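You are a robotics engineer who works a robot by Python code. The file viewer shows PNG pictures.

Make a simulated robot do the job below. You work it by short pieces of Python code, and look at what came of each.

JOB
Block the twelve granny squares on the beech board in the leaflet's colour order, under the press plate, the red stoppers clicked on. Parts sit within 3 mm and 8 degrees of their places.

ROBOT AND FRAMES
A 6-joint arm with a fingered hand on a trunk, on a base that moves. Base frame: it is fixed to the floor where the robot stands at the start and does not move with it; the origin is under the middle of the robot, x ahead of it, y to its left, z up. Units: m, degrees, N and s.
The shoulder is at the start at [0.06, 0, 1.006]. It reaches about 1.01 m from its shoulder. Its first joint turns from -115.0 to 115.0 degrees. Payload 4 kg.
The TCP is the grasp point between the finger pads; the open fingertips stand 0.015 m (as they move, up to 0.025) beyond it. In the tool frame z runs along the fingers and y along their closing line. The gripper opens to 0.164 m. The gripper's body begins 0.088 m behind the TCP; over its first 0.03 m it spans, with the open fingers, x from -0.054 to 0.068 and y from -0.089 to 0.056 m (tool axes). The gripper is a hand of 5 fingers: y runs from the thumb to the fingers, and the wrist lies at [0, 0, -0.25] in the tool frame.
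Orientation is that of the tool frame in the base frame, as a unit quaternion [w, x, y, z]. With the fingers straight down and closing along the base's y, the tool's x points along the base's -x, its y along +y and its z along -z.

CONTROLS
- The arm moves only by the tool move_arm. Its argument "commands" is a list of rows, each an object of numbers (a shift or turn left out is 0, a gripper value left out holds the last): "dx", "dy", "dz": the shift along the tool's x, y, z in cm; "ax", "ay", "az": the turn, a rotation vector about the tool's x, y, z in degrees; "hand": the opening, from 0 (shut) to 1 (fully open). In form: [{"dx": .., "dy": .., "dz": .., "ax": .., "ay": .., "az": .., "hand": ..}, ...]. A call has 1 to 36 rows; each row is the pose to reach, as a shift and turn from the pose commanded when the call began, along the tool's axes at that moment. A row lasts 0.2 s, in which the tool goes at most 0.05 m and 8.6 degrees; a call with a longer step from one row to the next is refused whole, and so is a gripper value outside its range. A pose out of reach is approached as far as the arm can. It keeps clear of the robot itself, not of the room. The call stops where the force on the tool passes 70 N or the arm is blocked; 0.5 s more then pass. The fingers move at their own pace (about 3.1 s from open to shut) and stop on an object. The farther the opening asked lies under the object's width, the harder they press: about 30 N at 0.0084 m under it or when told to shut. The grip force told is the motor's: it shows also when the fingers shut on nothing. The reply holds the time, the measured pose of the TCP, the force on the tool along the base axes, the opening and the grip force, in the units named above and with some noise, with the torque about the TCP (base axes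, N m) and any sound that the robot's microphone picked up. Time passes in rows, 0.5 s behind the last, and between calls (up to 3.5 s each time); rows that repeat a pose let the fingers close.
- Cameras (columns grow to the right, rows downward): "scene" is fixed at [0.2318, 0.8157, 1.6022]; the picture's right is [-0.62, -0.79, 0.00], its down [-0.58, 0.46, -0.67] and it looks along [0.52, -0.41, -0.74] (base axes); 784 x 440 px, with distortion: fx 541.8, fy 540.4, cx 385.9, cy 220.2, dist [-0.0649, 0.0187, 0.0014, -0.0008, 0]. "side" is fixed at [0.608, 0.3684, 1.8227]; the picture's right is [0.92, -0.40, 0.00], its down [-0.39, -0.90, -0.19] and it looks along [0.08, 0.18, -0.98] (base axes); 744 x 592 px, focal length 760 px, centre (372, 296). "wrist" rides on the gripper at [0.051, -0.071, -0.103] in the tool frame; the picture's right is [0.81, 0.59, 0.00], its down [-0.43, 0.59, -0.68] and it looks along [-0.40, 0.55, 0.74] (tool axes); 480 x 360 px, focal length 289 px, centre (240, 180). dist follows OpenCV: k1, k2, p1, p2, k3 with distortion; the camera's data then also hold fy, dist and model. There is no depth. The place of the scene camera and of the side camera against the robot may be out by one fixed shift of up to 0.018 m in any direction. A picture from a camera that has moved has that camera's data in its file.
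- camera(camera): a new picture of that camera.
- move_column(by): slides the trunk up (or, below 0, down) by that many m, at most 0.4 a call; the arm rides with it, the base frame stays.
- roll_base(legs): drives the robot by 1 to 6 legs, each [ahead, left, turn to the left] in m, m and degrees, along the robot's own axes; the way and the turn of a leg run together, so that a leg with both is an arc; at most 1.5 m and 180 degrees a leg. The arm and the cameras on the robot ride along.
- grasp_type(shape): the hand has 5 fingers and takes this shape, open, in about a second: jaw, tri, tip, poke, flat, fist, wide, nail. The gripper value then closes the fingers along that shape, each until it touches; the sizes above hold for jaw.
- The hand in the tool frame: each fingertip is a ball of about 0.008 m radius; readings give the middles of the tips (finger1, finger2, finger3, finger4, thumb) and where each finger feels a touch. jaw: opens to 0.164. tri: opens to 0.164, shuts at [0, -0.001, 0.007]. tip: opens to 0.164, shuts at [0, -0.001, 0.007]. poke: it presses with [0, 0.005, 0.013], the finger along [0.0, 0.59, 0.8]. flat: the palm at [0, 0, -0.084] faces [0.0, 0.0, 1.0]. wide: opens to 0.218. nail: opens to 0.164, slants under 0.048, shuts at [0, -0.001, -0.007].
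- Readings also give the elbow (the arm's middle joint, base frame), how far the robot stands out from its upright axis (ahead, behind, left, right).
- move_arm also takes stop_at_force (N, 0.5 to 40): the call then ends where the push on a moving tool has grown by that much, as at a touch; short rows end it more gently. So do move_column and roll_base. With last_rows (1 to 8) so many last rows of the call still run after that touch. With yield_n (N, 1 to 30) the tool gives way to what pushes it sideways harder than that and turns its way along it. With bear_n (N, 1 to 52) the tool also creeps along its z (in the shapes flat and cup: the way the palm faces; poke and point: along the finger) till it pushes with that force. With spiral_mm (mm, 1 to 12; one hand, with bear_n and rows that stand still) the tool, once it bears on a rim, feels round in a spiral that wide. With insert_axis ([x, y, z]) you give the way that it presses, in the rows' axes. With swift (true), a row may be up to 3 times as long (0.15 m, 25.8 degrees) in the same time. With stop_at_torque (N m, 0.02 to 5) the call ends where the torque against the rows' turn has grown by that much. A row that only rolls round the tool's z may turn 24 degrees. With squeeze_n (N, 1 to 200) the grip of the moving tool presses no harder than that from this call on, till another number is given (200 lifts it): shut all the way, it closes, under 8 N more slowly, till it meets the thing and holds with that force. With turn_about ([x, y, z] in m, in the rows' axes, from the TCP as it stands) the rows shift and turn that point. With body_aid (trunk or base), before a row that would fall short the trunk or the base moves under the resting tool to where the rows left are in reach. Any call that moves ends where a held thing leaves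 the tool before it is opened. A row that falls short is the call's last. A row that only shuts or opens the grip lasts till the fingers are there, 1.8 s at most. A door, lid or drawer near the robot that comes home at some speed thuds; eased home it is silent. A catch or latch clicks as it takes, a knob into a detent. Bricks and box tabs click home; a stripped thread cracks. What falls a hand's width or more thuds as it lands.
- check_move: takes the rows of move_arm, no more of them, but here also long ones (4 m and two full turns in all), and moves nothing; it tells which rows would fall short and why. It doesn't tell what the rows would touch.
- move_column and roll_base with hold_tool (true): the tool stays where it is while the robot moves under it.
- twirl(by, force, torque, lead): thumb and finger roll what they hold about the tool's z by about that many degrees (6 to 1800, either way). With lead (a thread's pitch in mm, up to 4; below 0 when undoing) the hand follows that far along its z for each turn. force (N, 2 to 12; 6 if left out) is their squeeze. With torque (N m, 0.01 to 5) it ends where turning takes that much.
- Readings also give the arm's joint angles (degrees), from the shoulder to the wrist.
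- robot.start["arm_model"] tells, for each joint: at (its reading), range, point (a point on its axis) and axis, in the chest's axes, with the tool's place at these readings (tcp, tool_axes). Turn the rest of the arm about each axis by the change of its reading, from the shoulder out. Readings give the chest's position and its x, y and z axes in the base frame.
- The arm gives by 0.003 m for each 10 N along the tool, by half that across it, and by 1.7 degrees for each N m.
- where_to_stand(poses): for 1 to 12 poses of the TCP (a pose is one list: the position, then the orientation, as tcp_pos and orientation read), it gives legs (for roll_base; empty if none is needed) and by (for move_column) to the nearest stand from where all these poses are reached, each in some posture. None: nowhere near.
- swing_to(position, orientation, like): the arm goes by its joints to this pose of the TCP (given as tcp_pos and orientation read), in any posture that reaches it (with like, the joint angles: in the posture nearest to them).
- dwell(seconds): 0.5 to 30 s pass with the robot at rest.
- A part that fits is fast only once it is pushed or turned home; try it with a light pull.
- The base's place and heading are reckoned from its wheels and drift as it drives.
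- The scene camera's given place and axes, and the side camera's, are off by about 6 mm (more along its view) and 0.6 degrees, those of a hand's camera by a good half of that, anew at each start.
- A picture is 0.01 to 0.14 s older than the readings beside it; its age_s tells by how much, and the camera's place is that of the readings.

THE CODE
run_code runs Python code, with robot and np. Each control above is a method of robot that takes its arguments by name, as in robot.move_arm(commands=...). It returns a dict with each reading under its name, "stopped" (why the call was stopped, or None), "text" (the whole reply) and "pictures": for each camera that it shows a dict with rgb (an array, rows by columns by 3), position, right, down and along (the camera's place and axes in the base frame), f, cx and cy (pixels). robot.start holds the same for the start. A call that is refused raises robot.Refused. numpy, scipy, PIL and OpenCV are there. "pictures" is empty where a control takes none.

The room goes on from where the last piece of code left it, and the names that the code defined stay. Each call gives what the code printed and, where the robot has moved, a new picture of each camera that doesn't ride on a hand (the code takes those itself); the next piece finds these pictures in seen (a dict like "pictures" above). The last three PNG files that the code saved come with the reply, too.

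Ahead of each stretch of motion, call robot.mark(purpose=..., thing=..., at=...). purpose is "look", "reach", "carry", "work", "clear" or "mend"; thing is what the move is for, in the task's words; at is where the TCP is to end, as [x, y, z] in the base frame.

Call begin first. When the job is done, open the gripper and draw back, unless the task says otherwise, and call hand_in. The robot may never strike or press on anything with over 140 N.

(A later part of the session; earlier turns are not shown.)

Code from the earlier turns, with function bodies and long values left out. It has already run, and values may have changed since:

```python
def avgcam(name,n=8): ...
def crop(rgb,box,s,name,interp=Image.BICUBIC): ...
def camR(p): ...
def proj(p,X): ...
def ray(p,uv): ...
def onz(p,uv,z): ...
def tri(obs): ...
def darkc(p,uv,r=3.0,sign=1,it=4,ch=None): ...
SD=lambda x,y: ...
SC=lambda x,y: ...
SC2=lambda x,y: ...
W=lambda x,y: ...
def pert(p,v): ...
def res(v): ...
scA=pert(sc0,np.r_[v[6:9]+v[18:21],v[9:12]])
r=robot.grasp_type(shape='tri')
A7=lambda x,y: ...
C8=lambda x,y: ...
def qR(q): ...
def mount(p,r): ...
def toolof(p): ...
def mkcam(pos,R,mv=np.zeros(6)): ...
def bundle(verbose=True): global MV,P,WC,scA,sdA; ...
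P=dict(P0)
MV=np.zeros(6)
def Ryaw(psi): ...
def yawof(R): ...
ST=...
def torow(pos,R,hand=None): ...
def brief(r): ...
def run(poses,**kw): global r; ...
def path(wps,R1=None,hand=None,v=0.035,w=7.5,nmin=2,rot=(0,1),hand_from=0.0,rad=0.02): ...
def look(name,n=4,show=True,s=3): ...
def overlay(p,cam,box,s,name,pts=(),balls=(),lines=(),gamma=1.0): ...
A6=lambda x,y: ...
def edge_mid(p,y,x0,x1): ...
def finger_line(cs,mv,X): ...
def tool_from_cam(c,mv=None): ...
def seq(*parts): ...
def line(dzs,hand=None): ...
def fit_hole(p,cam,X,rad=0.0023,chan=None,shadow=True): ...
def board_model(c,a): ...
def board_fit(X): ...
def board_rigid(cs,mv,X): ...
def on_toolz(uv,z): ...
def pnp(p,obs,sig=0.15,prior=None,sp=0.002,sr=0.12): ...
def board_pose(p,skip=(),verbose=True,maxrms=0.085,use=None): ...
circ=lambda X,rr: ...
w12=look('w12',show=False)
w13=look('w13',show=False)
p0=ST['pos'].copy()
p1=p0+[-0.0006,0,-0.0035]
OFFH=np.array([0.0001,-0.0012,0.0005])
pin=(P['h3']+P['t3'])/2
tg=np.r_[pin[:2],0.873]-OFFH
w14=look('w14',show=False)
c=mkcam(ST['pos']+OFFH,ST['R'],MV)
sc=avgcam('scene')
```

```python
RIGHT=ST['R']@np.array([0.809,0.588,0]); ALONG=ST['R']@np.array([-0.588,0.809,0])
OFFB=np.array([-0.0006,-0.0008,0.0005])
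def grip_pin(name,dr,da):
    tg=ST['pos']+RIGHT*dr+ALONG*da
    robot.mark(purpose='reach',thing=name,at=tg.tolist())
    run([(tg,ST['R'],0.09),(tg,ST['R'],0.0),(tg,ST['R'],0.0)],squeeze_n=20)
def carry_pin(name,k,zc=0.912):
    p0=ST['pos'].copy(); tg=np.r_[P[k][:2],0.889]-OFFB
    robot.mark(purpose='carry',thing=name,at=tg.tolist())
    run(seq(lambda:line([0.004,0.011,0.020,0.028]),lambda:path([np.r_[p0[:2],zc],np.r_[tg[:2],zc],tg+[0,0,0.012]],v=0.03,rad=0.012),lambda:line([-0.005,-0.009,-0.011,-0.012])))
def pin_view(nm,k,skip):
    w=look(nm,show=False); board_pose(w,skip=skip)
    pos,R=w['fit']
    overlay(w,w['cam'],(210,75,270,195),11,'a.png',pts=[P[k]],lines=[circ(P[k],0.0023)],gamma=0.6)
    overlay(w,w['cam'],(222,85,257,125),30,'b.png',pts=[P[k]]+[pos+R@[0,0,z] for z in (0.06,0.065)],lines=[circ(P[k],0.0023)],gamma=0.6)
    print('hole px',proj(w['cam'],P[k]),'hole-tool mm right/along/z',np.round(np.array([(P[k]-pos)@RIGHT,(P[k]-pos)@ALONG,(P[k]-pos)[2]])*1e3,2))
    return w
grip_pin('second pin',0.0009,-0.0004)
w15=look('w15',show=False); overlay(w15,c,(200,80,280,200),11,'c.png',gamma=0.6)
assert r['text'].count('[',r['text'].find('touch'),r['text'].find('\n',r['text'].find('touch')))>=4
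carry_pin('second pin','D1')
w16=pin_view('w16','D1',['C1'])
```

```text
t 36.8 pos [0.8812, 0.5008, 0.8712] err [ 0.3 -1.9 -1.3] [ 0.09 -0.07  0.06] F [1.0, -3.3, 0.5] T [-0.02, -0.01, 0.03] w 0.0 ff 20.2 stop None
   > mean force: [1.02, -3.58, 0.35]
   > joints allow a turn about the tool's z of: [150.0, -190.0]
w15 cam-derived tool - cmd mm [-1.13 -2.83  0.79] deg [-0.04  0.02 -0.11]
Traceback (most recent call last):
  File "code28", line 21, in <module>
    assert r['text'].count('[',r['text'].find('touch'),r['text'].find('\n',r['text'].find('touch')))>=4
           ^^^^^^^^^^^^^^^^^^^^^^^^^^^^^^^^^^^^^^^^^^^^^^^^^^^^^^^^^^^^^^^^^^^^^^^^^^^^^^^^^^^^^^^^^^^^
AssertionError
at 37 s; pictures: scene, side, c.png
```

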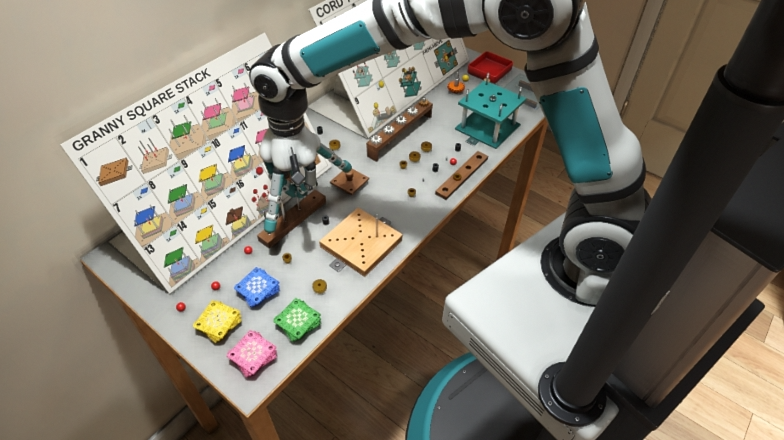

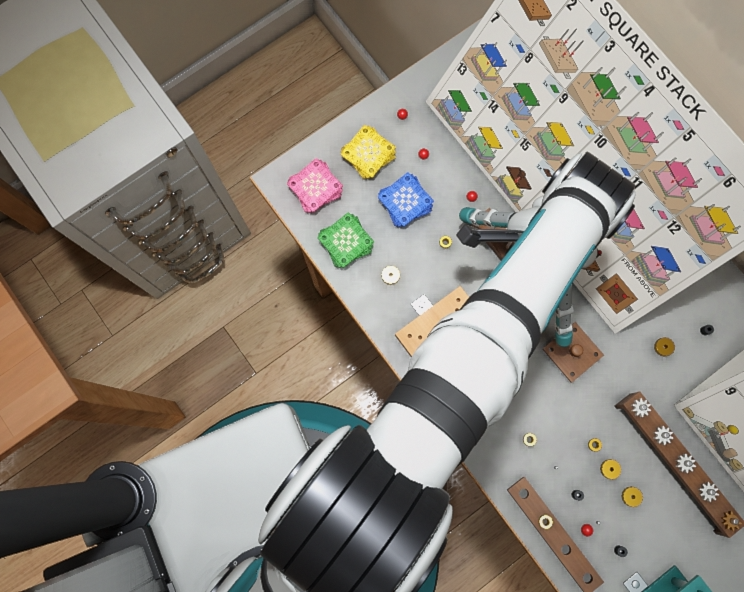

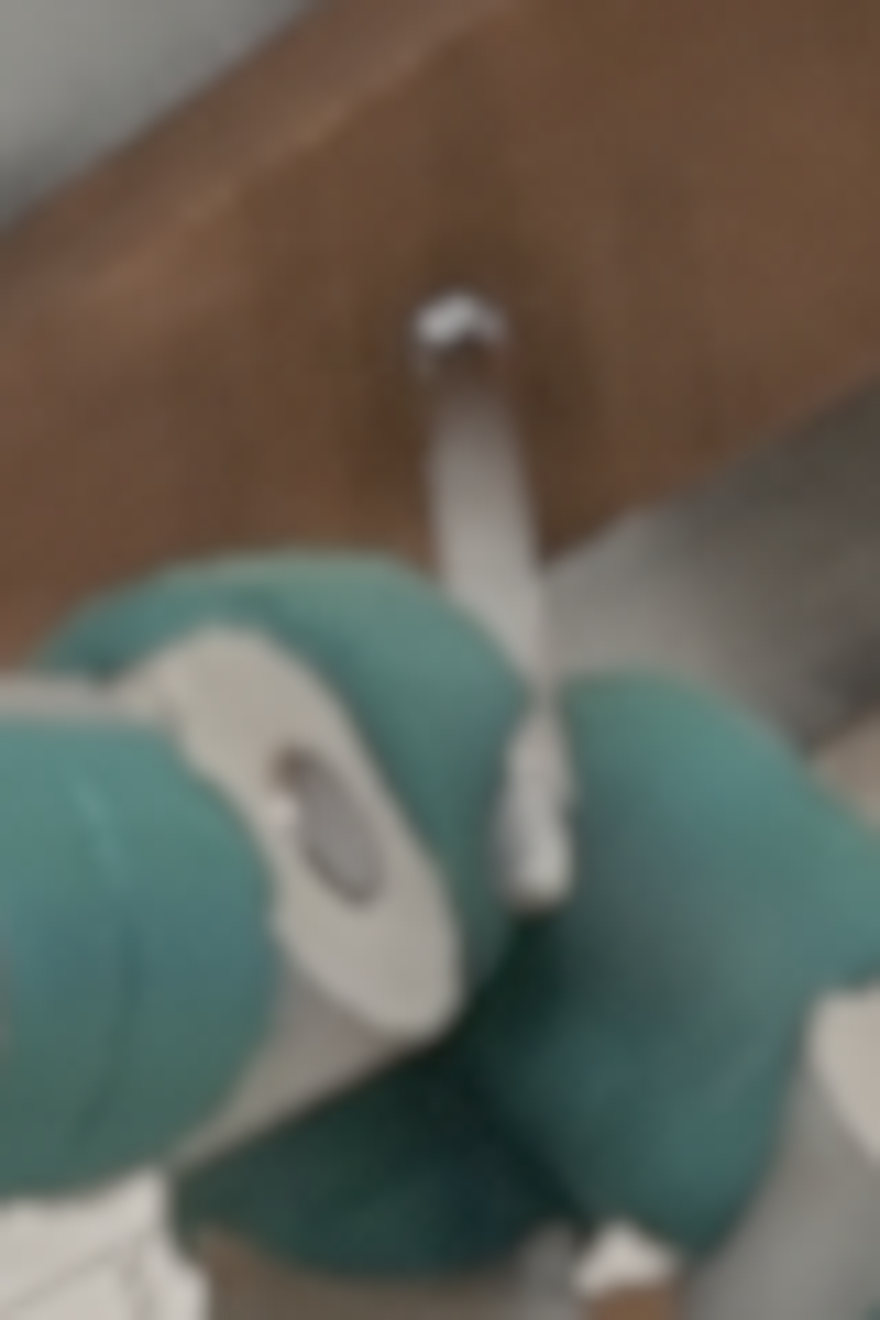

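```python
robot.mark(purpose='mend',thing='second pin',at=ST['pos'].tolist())
run([(ST['pos'],ST['R'],0.13)])
print(r['fingertips'])
w16=look('w16',show=False); c=mkcam(ST['pos']+OFFH,ST['R'],MV)
overlay(w16,c,(200,80,280,200),11,'a.png',pts=[P[k] for k in ['h3','t3']]+[ST['pos']+OFFH+[0,0,z] for z in(0,-0.006,0.007)],gamma=0.6)
overlay(w14,c,(200,80,280,200),11,'b.png',gamma=0.6)
```

```text
t 38.6 pos [0.8813, 0.4998, 0.8734] err [ 0.4 -2.9  0.9] [0.16 0.02 0.06] F [-0.2, 0.3, 0.2] T [0.02, -0.03, 0.01] w 0.0194 ff 0.0 stop None
   > mean force: [0.66, -0.86, 0.16]
   > joints allow a turn about the tool's z of: [150.0, -180.0]
[[0.1099, -0.0359, -0.0079], [0.0112, 0.0142, 0.0071], [-0.0119, 0.0153, 0.0069], [-0.1133, -0.0356, -0.0105], [-0.0001, -0.0188, 0.0073]]
w16 cam-derived tool - cmd mm [ 0.6  -3.23 -0.38] deg [ 0.1  -0.07 -0.15]
at 39 s; pictures: scene, side, a.png, b.png
```

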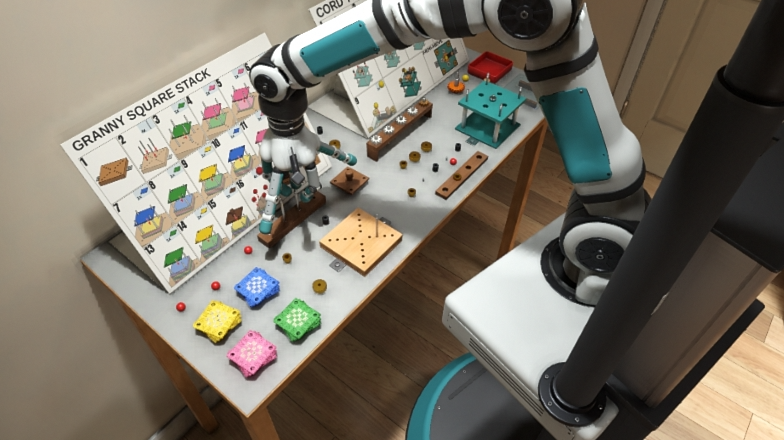

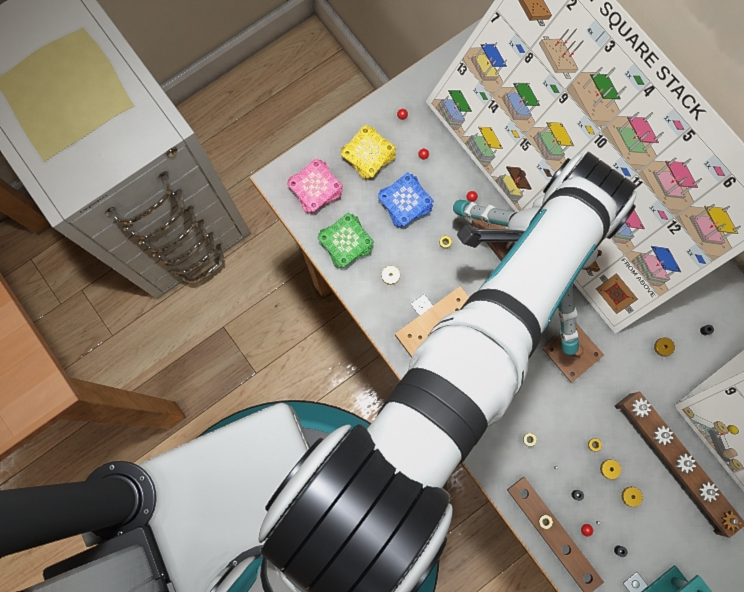

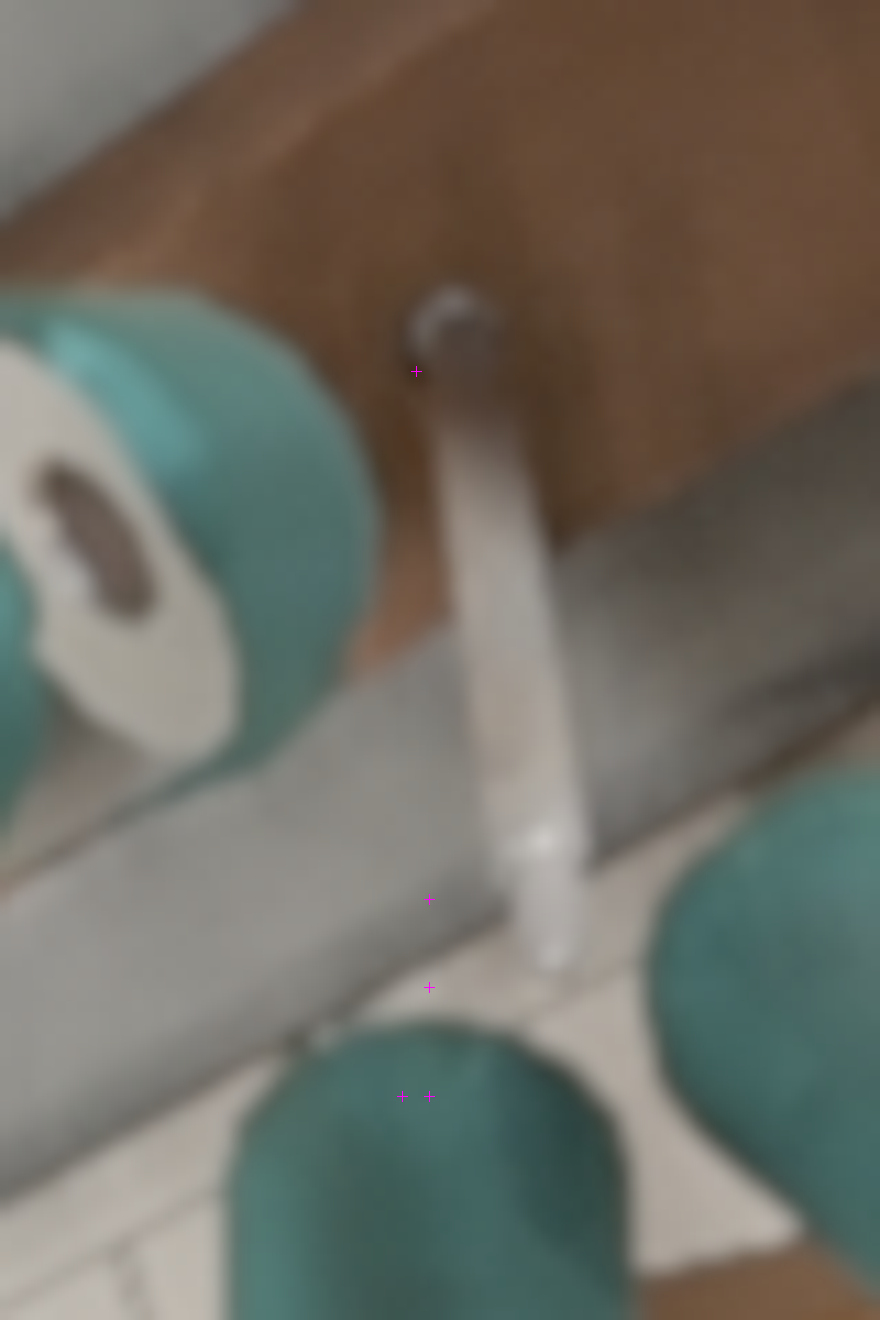

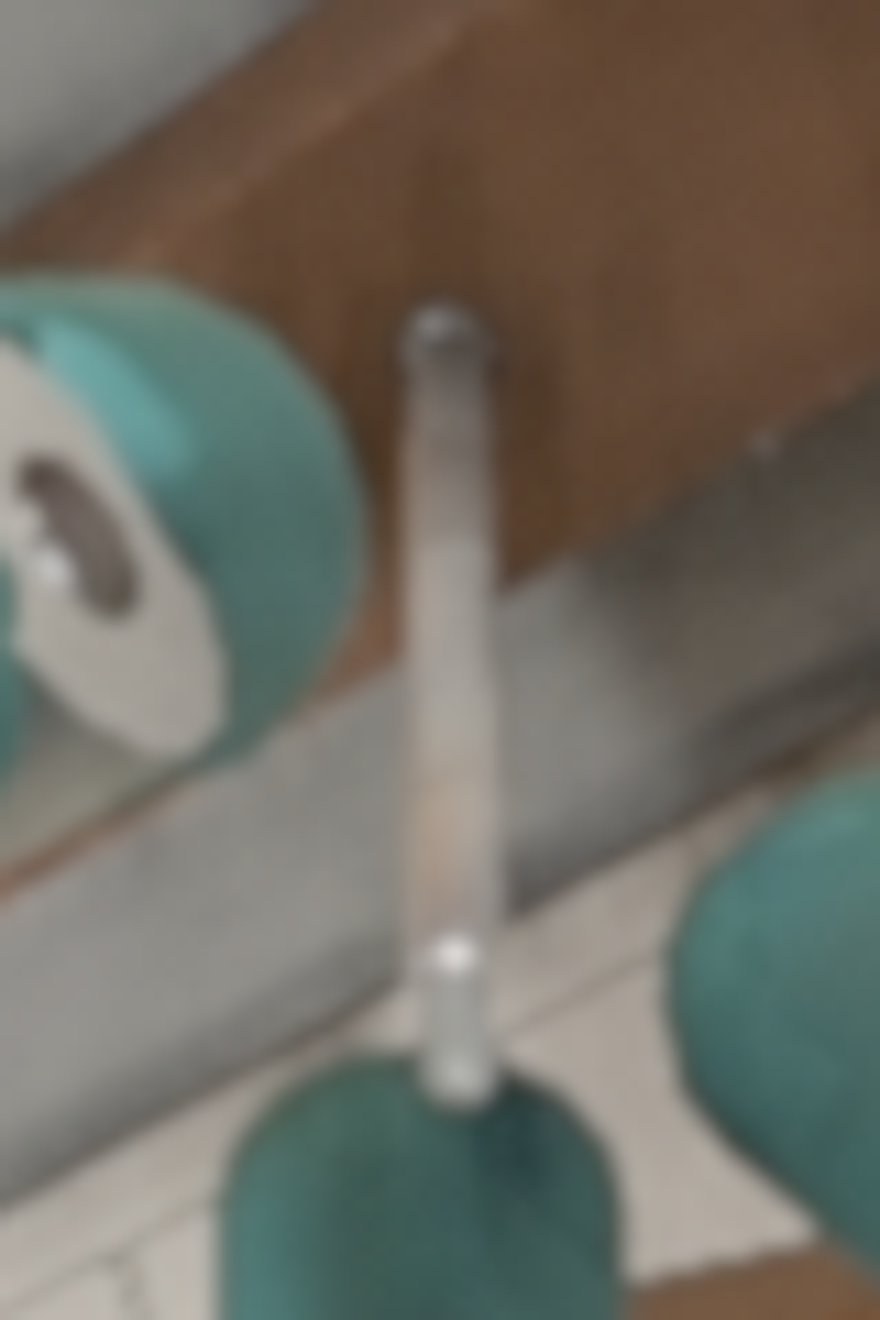

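```python
tg=ST['pos']+RIGHT*0.0036+ALONG*(-0.0078)
robot.mark(purpose='mend',thing='second pin',at=tg.tolist())
run(path([tg],nmin=3))
w17=look('w17',show=False); c0=mkcam(np.zeros(3),np.eye(3),MV)
GC=np.array([-0.588,0.809,0])*0.0025
overlay(w17,c0,(200,80,280,200),11,'a.png',pts=[GC+[0,0,z] for z in(-0.007,0.006,0.053)],gamma=0.6)
```

```text
t 39.5 pos [0.8742, 0.5079, 0.8723] err [-1.  -1.2 -0.2] [ 0.09 -0.07  0.06] F [0.6, 0.4, 0.0] T [0.0, 0.01, 0.0] w 0.0196 ff 0.1 stop None
   > joints allow a turn about the tool's z of: [150.0, -190.0]
w17 cam-derived tool - cmd mm [-0.28 -0.28 -0.64] deg [ 0.08 -0.01 -0.01]
at 40 s; pictures: scene, side, a.png
```

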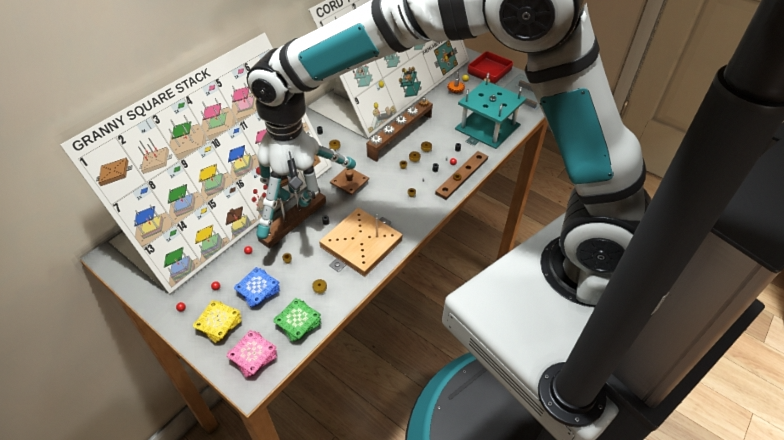

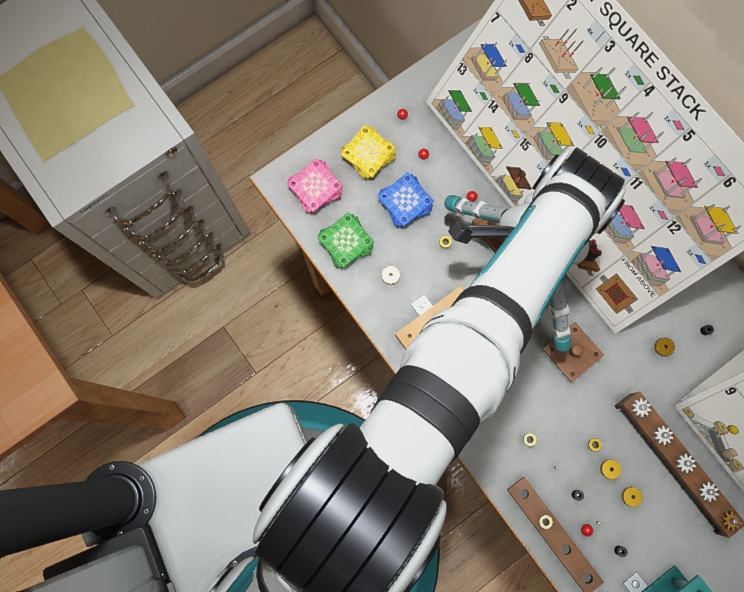

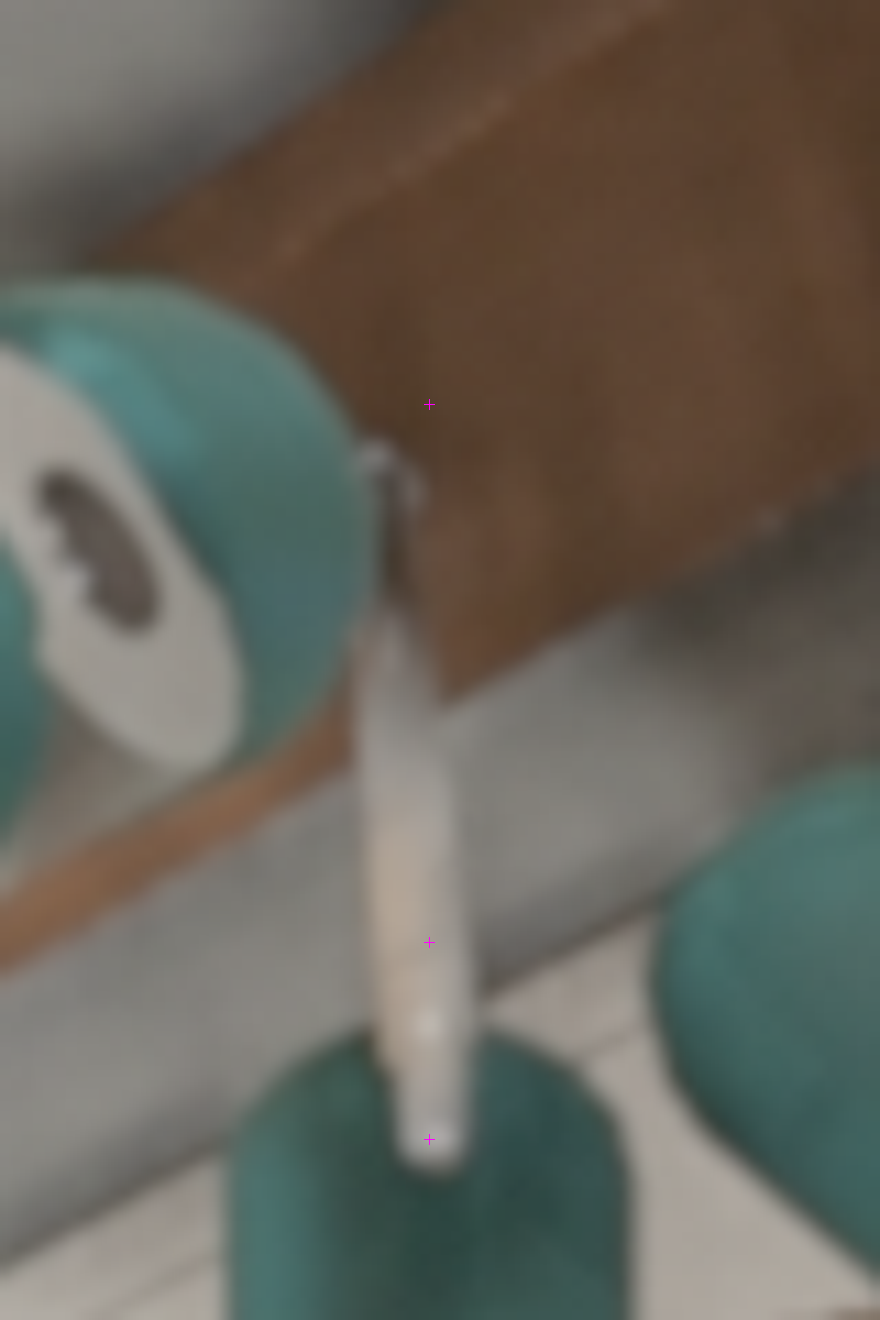

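```python
robot.mark(purpose='reach',thing='second pin',at=ST['pos'].tolist())
tg=ST['pos']
run([(tg,ST['R'],0.08),(tg,ST['R'],0.0),(tg,ST['R'],0.0)],squeeze_n=20)
print(r['fingertips'])
w18=look('w18',show=False)
overlay(w18,c0,(200,80,280,200),11,'a.png',pts=[GC+[0,0,z] for z in(-0.007,0.006,0.053)],gamma=0.6)
```

```text
t 41.4 pos [0.8734, 0.5085, 0.8727] err [-1.8 -0.6  0.2] [ 0.09 -0.07  0.06] F [-0.7, -0.3, 0.6] T [0.0, -0.01, 0.0] w 0.0006 ff 18.1 stop None
   > mean force: [0.11, -0.19, 0.03]
   > joints allow a turn about the tool's z of: [150.0, -190.0]
[[0.1045, -0.0335, -0.0042], [0.0047, 0.0022, 0.0033], [-0.0034, 0.0038, 0.006], [-0.1073, -0.0348, -0.0063], [0.0006, -0.0036, 0.0037]]
w18 cam-derived tool - cmd mm [-0.33 -0.2   0.74] deg [ 0.11  0.06 -0.21]
at 42 s; pictures: scene, side, a.png
```

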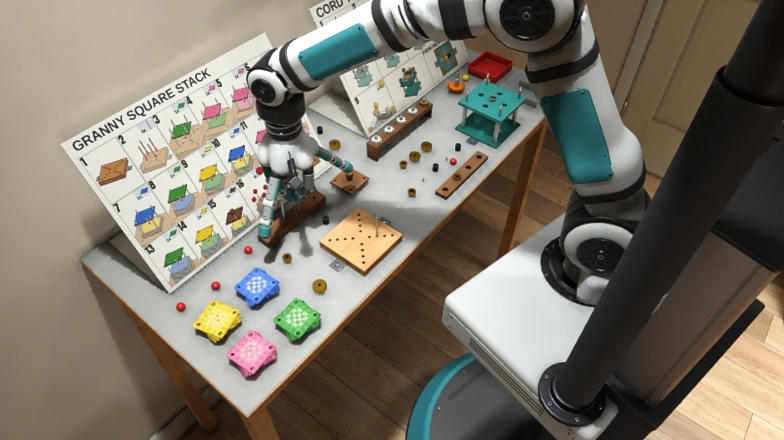

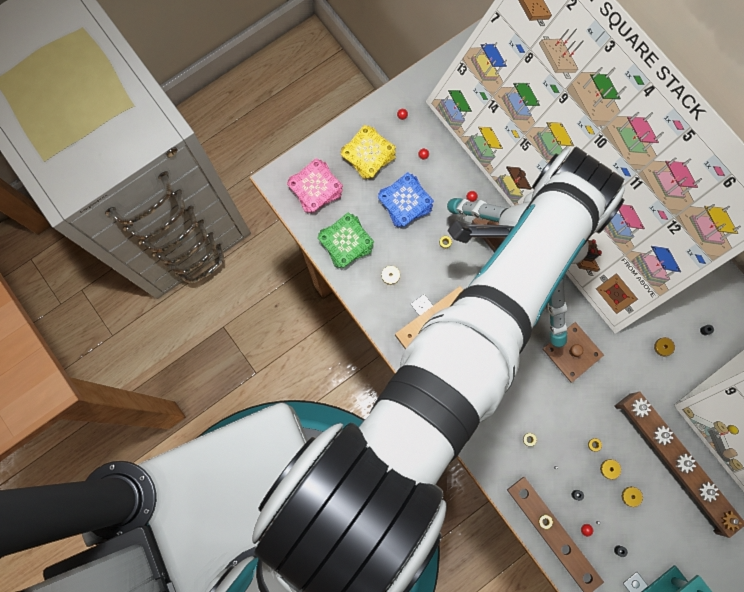

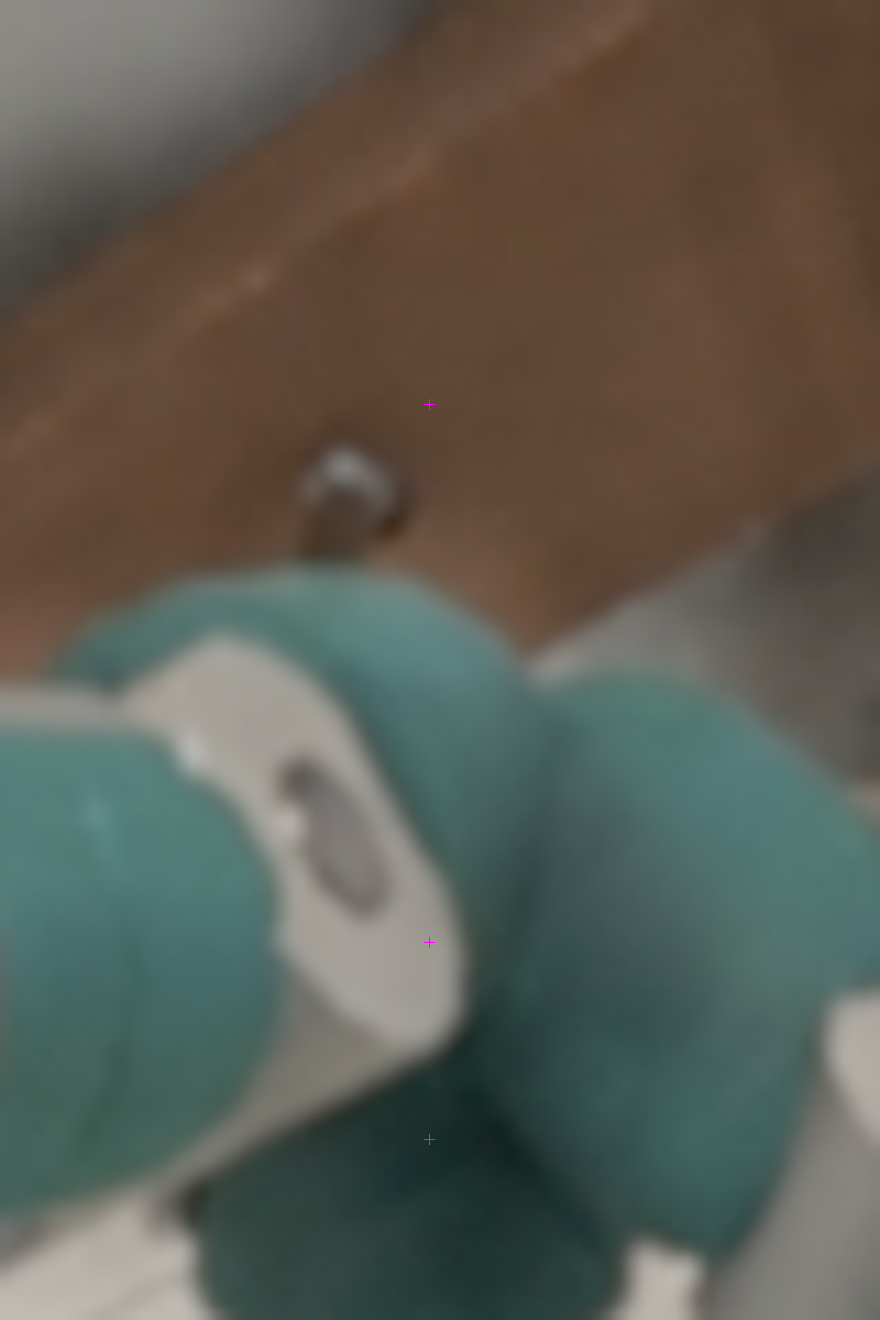

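```python
p0=ST['pos'].copy(); tg=p0+[0.002,-0.005,0.042]
robot.mark(purpose='mend',thing='second pin',at=tg.tolist())
run(path([p0+[0,0,0.02],tg],nmin=4,hand=0.1,hand_from=0.45))
r=robot.grasp_type(shape='jaw'); ST['hand']=1.0; brief(r)
w19=look('w19',show=False); c=mkcam(ST['pos']+OFFH,ST['R'],MV)
overlay(w19,c,(130,0,370,240),6,'a.png',pts=[P[k] for k in ['h2','h3','h4','t2','t3']],gamma=0.7)
sc=avgcam('scene'); overlay(sc,scA,(250,150,350,250),10,'b.png',pts=[P[k] for k in ['h2','h3','h4','t1','t2','t3']])
```

```text
t 42.8 pos [0.8771, 0.5027, 0.9139] err [-0.1 -1.4 -0.6] [0.16 0.02 0.06] F [0.2, 1.6, 0.4] T [0.02, 0.01, 0.02] w 0.0161 ff 0.1 stop None
   > joints allow a turn about the tool's z of: [150.0, -190.0]
t 43.7 pos [0.8769, 0.5028, 0.9137] err [-0.3 -1.3 -0.8] [ 0.09 -0.07  0.06] F [-0.3, 0.6, 0.4] T [-0.01, -0.02, -0.03] w 0.1544 ff 0.0 stop None
w19 cam-derived tool - cmd mm [ 0.35 -1.29 -1.15] deg [ 0.07  0.   -0.07]
at 44 s; pictures: scene, side, a.png, b.png
```

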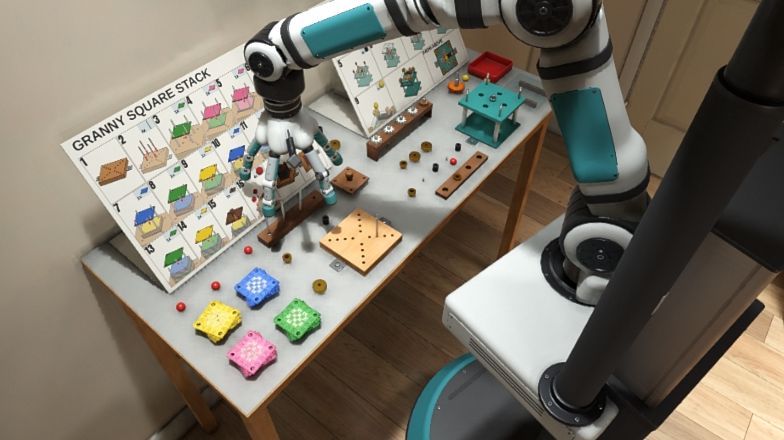

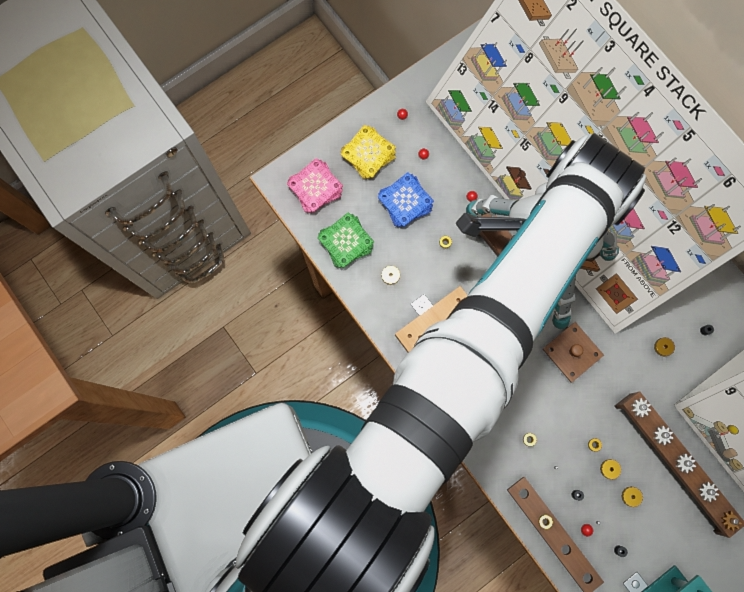

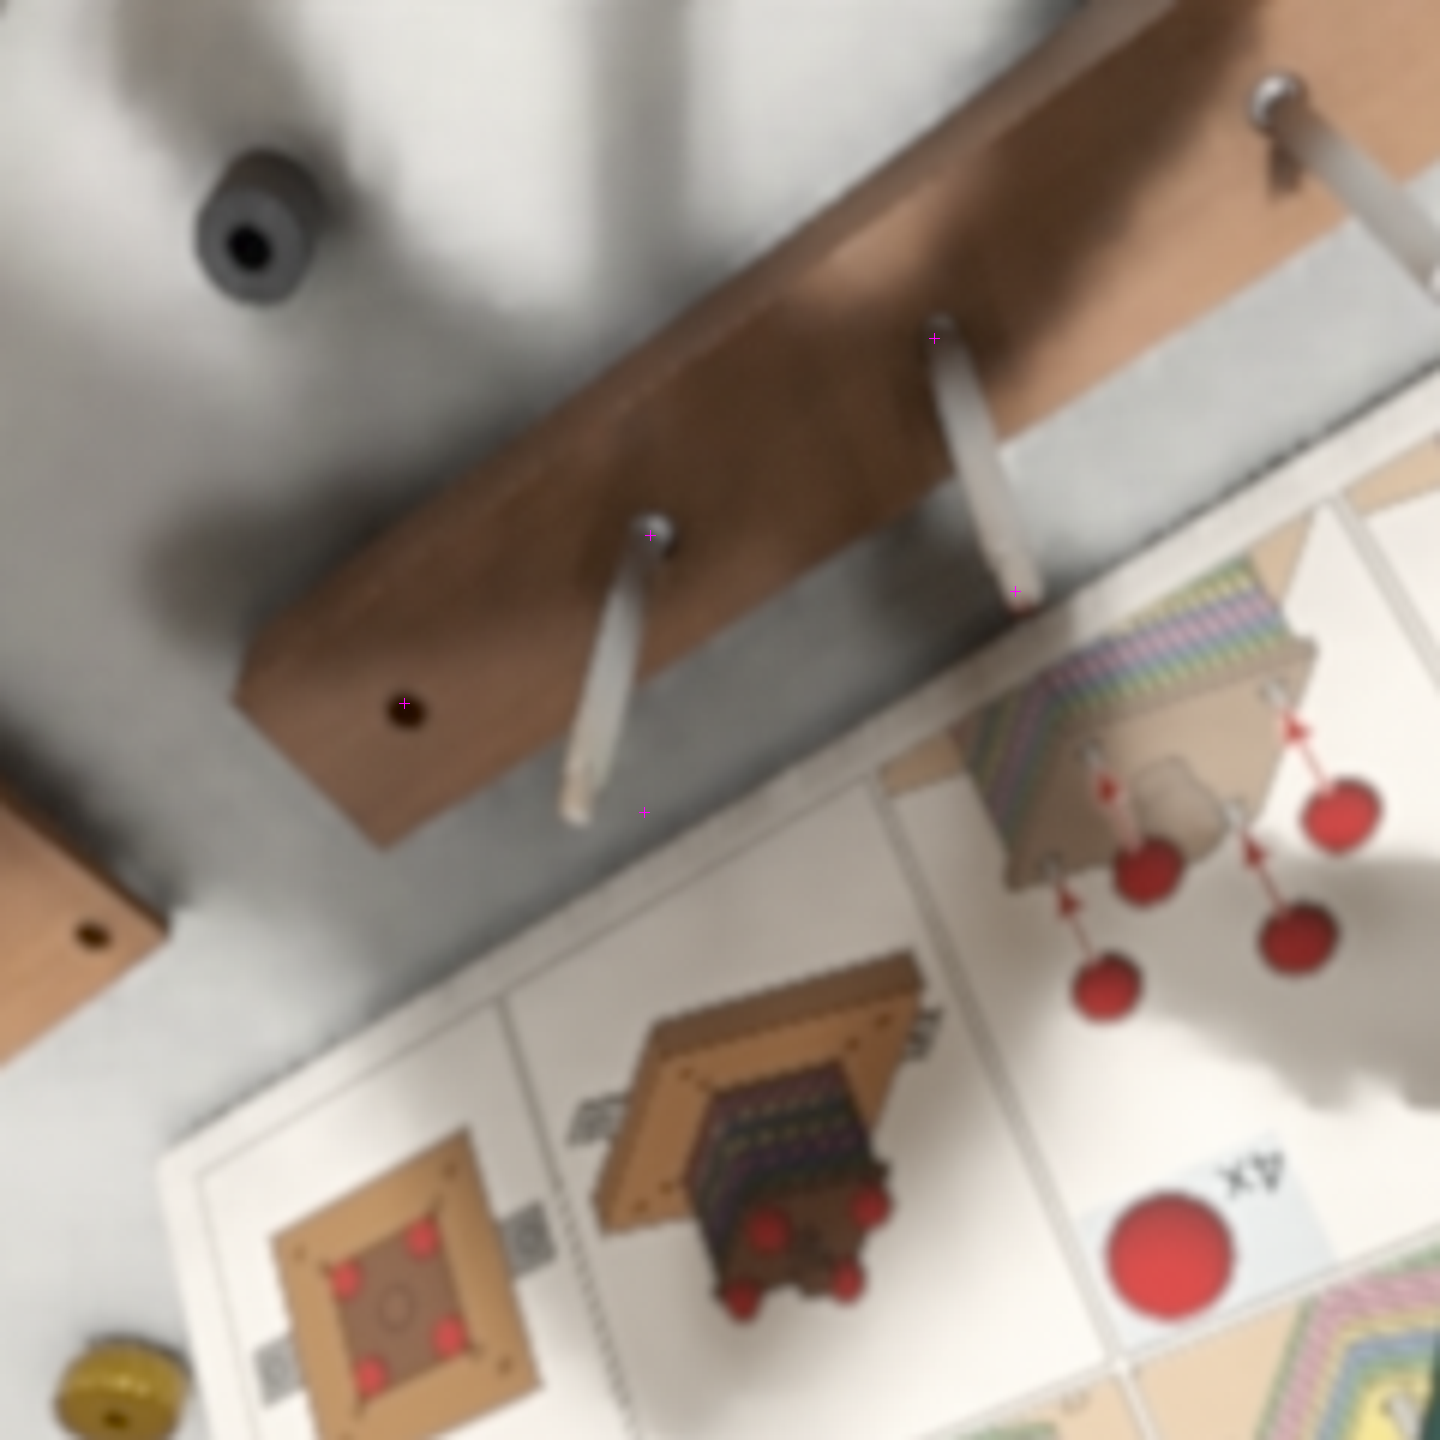

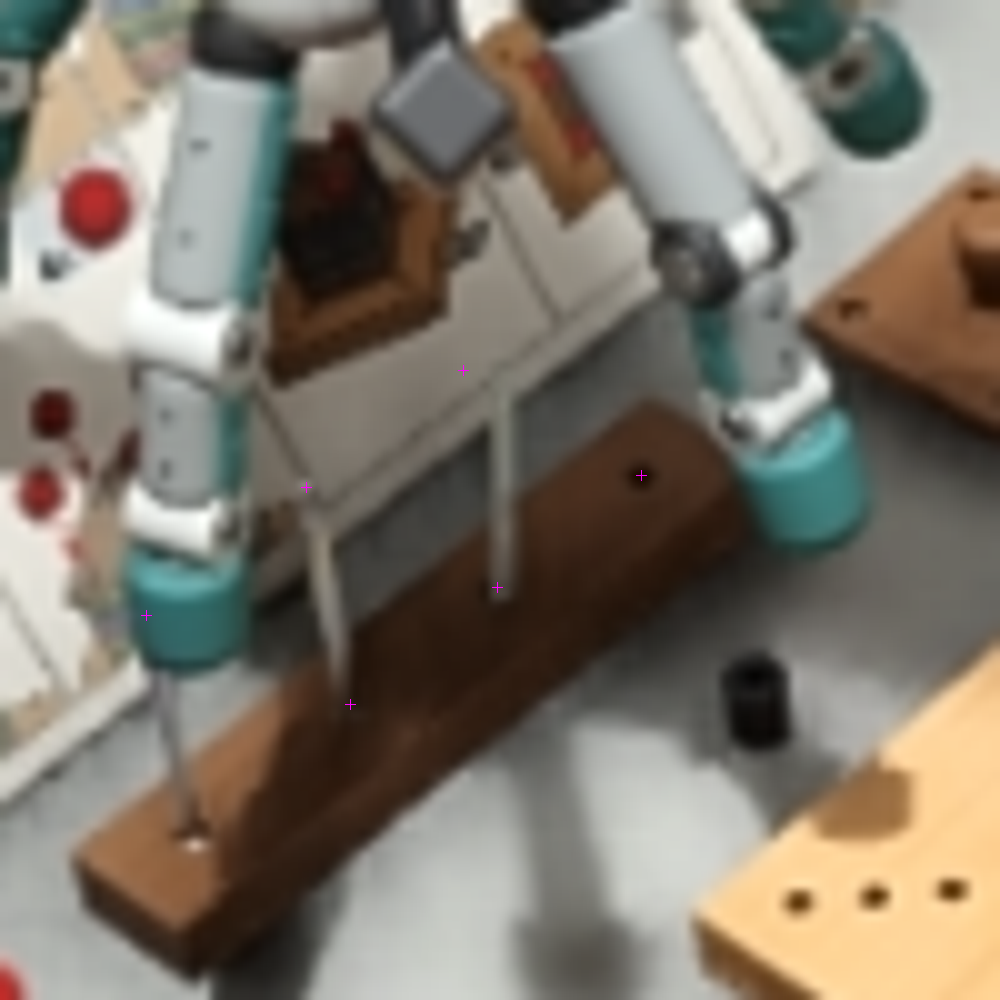

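```python
pin=P['h3']+RIGHT*(-0.0050)+ALONG*(-0.0003)
GCW=ALONG*0.0025
tg=np.r_[(pin-GCW)[:2],0.873]-OFFH
robot.mark(purpose='mend',thing='second pin',at=tg.tolist())
run(seq(lambda:path([tg+[0,0,0.026]],nmin=11,hand=0.15),lambda:line([-0.006,-0.014,-0.021,-0.025,-0.026])))
print(r['fingertips'])
w20=look('w20',show=False)
overlay(w20,c0,(180,80,300,220),10,'a.png',pts=[GC+[0,0,z] for z in(-0.007,0.006,0.053)],gamma=0.6)
```

```text
t 50.2 pos [0.8744, 0.4978, 0.8727] err [-2.1 -0.6  0.2] [ 0.09 -0.07  0.06] F [0.0, 0.0, -1.2] T [0.0, -0.02, 0.01] w 0.0235 ff 0.0 stop None
   > joints allow a turn about the tool's z of: [150.0, -190.0]
[[0.0186, -0.0056, 0.0071], [0.0121, 0.0153, 0.0069], [-0.0109, 0.0165, 0.0074], [-0.0184, -0.0058, 0.006], [-0.0007, -0.0212, 0.0068]]
w20 cam-derived tool - cmd mm [-0.67 -1.45  0.48] deg [-0.02 -0.05 -0.07]
at 50 s; pictures: scene, side, a.png
```

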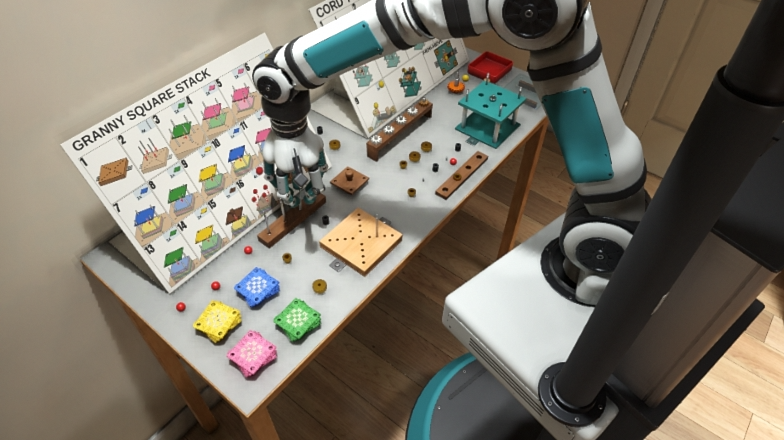

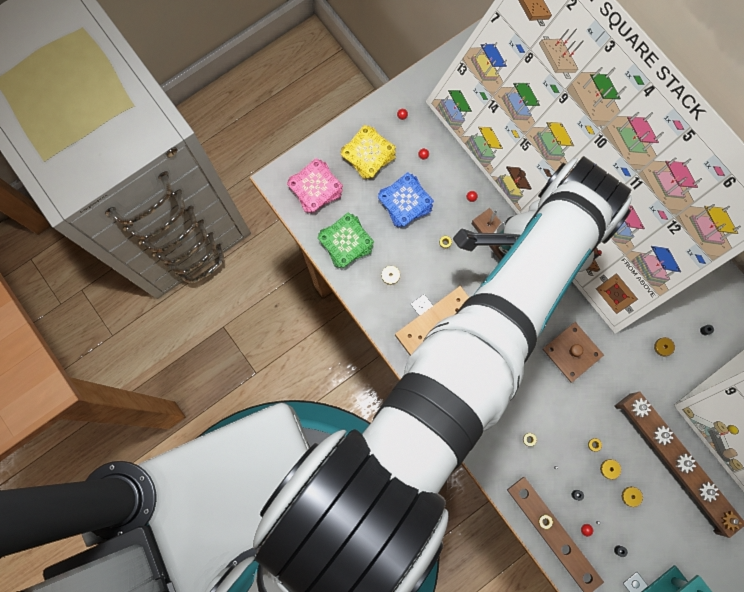

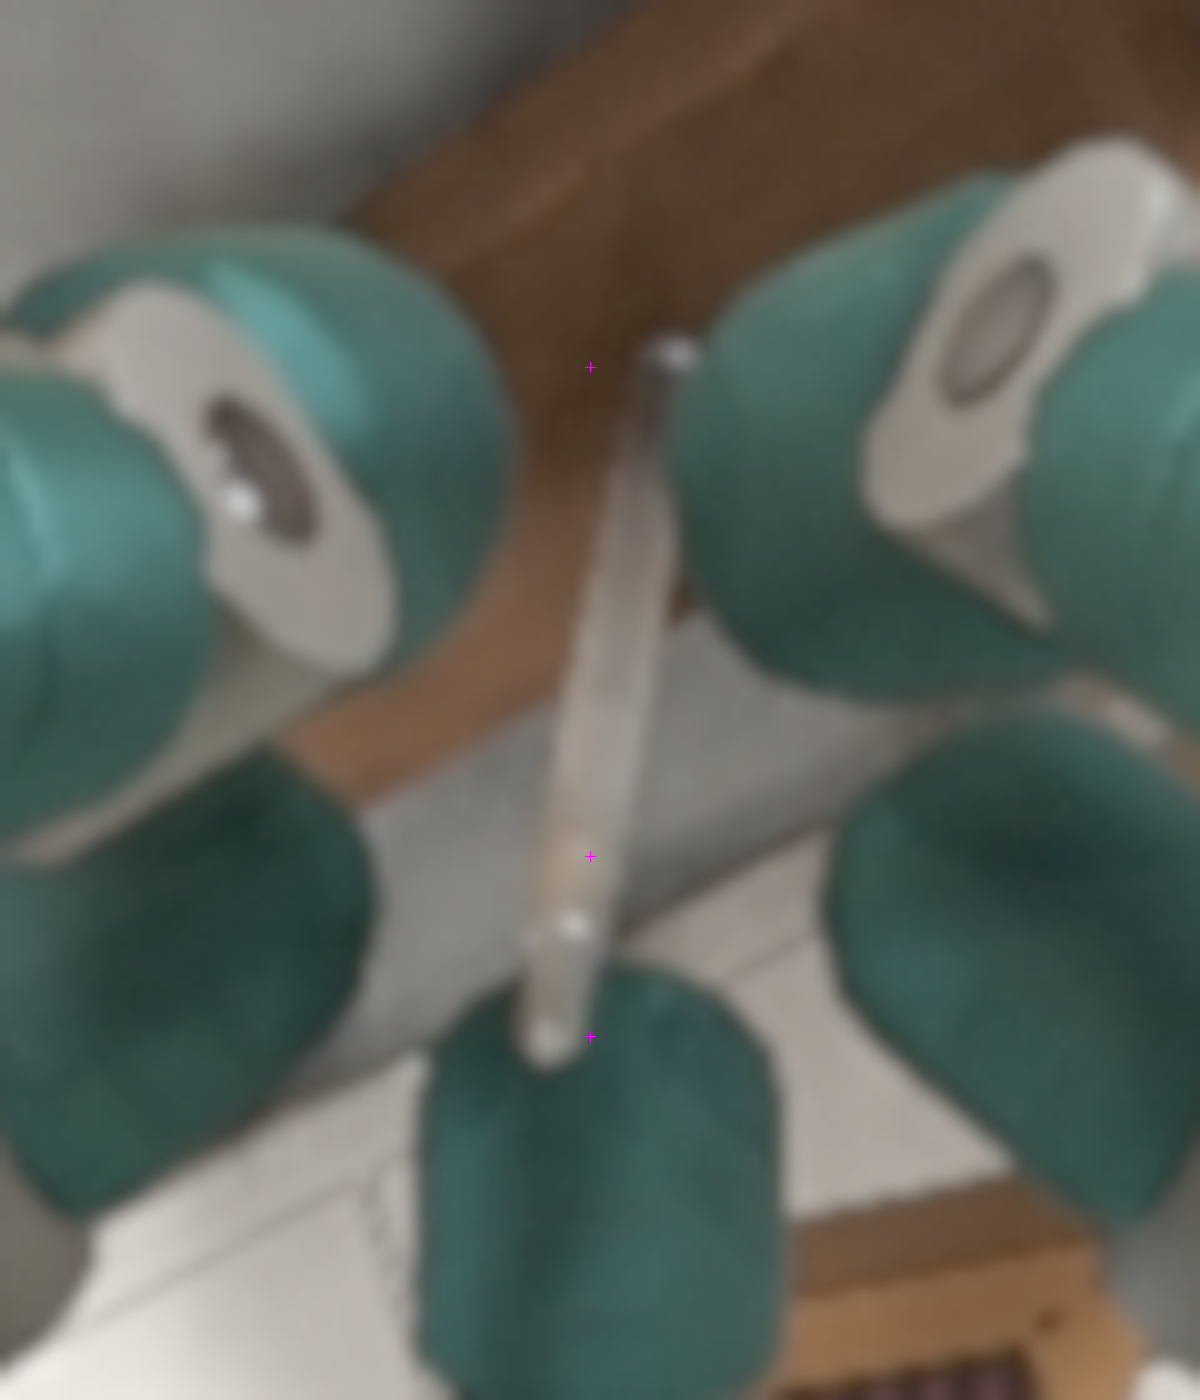

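```python
p0=ST['pos'].copy(); tg=p0+RIGHT*0.0048+ALONG*0.0005
robot.mark(purpose='reach',thing='second pin',at=tg.tolist())
run([(p0,ST['R'],0.0),((p0+tg)/2,ST['R'],0.0),(tg,ST['R'],0.0),(tg,ST['R'],0.0)],squeeze_n=20)
print(r['fingertips'])
w21=look('w21',show=False)
overlay(w21,c0,(180,80,300,220),10,'a.png',pts=[GC+[0,0,z] for z in(-0.007,0.006,0.053)],gamma=0.6)
```

```text
t 52.1 pos [0.8779, 0.5019, 0.8722] err [-1.  -0.8 -0.3] [ 0.09 -0.07  0.06] F [0.1, -0.7, -0.6] T [0.0, -0.01, 0.0] w 0.0 ff 19.9 stop None
   > touch: [[0.0039, -0.0005, 0.0066], [0.0024, 0.0024, 0.0071], [-0.0006, 0.0021, 0.0071], [-0.0019, -0.0012, 0.0078], [-0.0002, -0.0031, 0.0054]]
   > joints allow a turn about the tool's z of: [150.0, -190.0]
[[0.0079, -0.0007, 0.0067], [0.0042, 0.0059, 0.0074], [-0.0038, 0.004, 0.006], [-0.0055, -0.0023, 0.0082], [0.0002, -0.0072, 0.0057]]
w21 cam-derived tool - cmd mm [-0.15 -0.32 -0.12] deg [-0.03  0.02 -0.03]
at 52 s; pictures: scene, side, a.png
```

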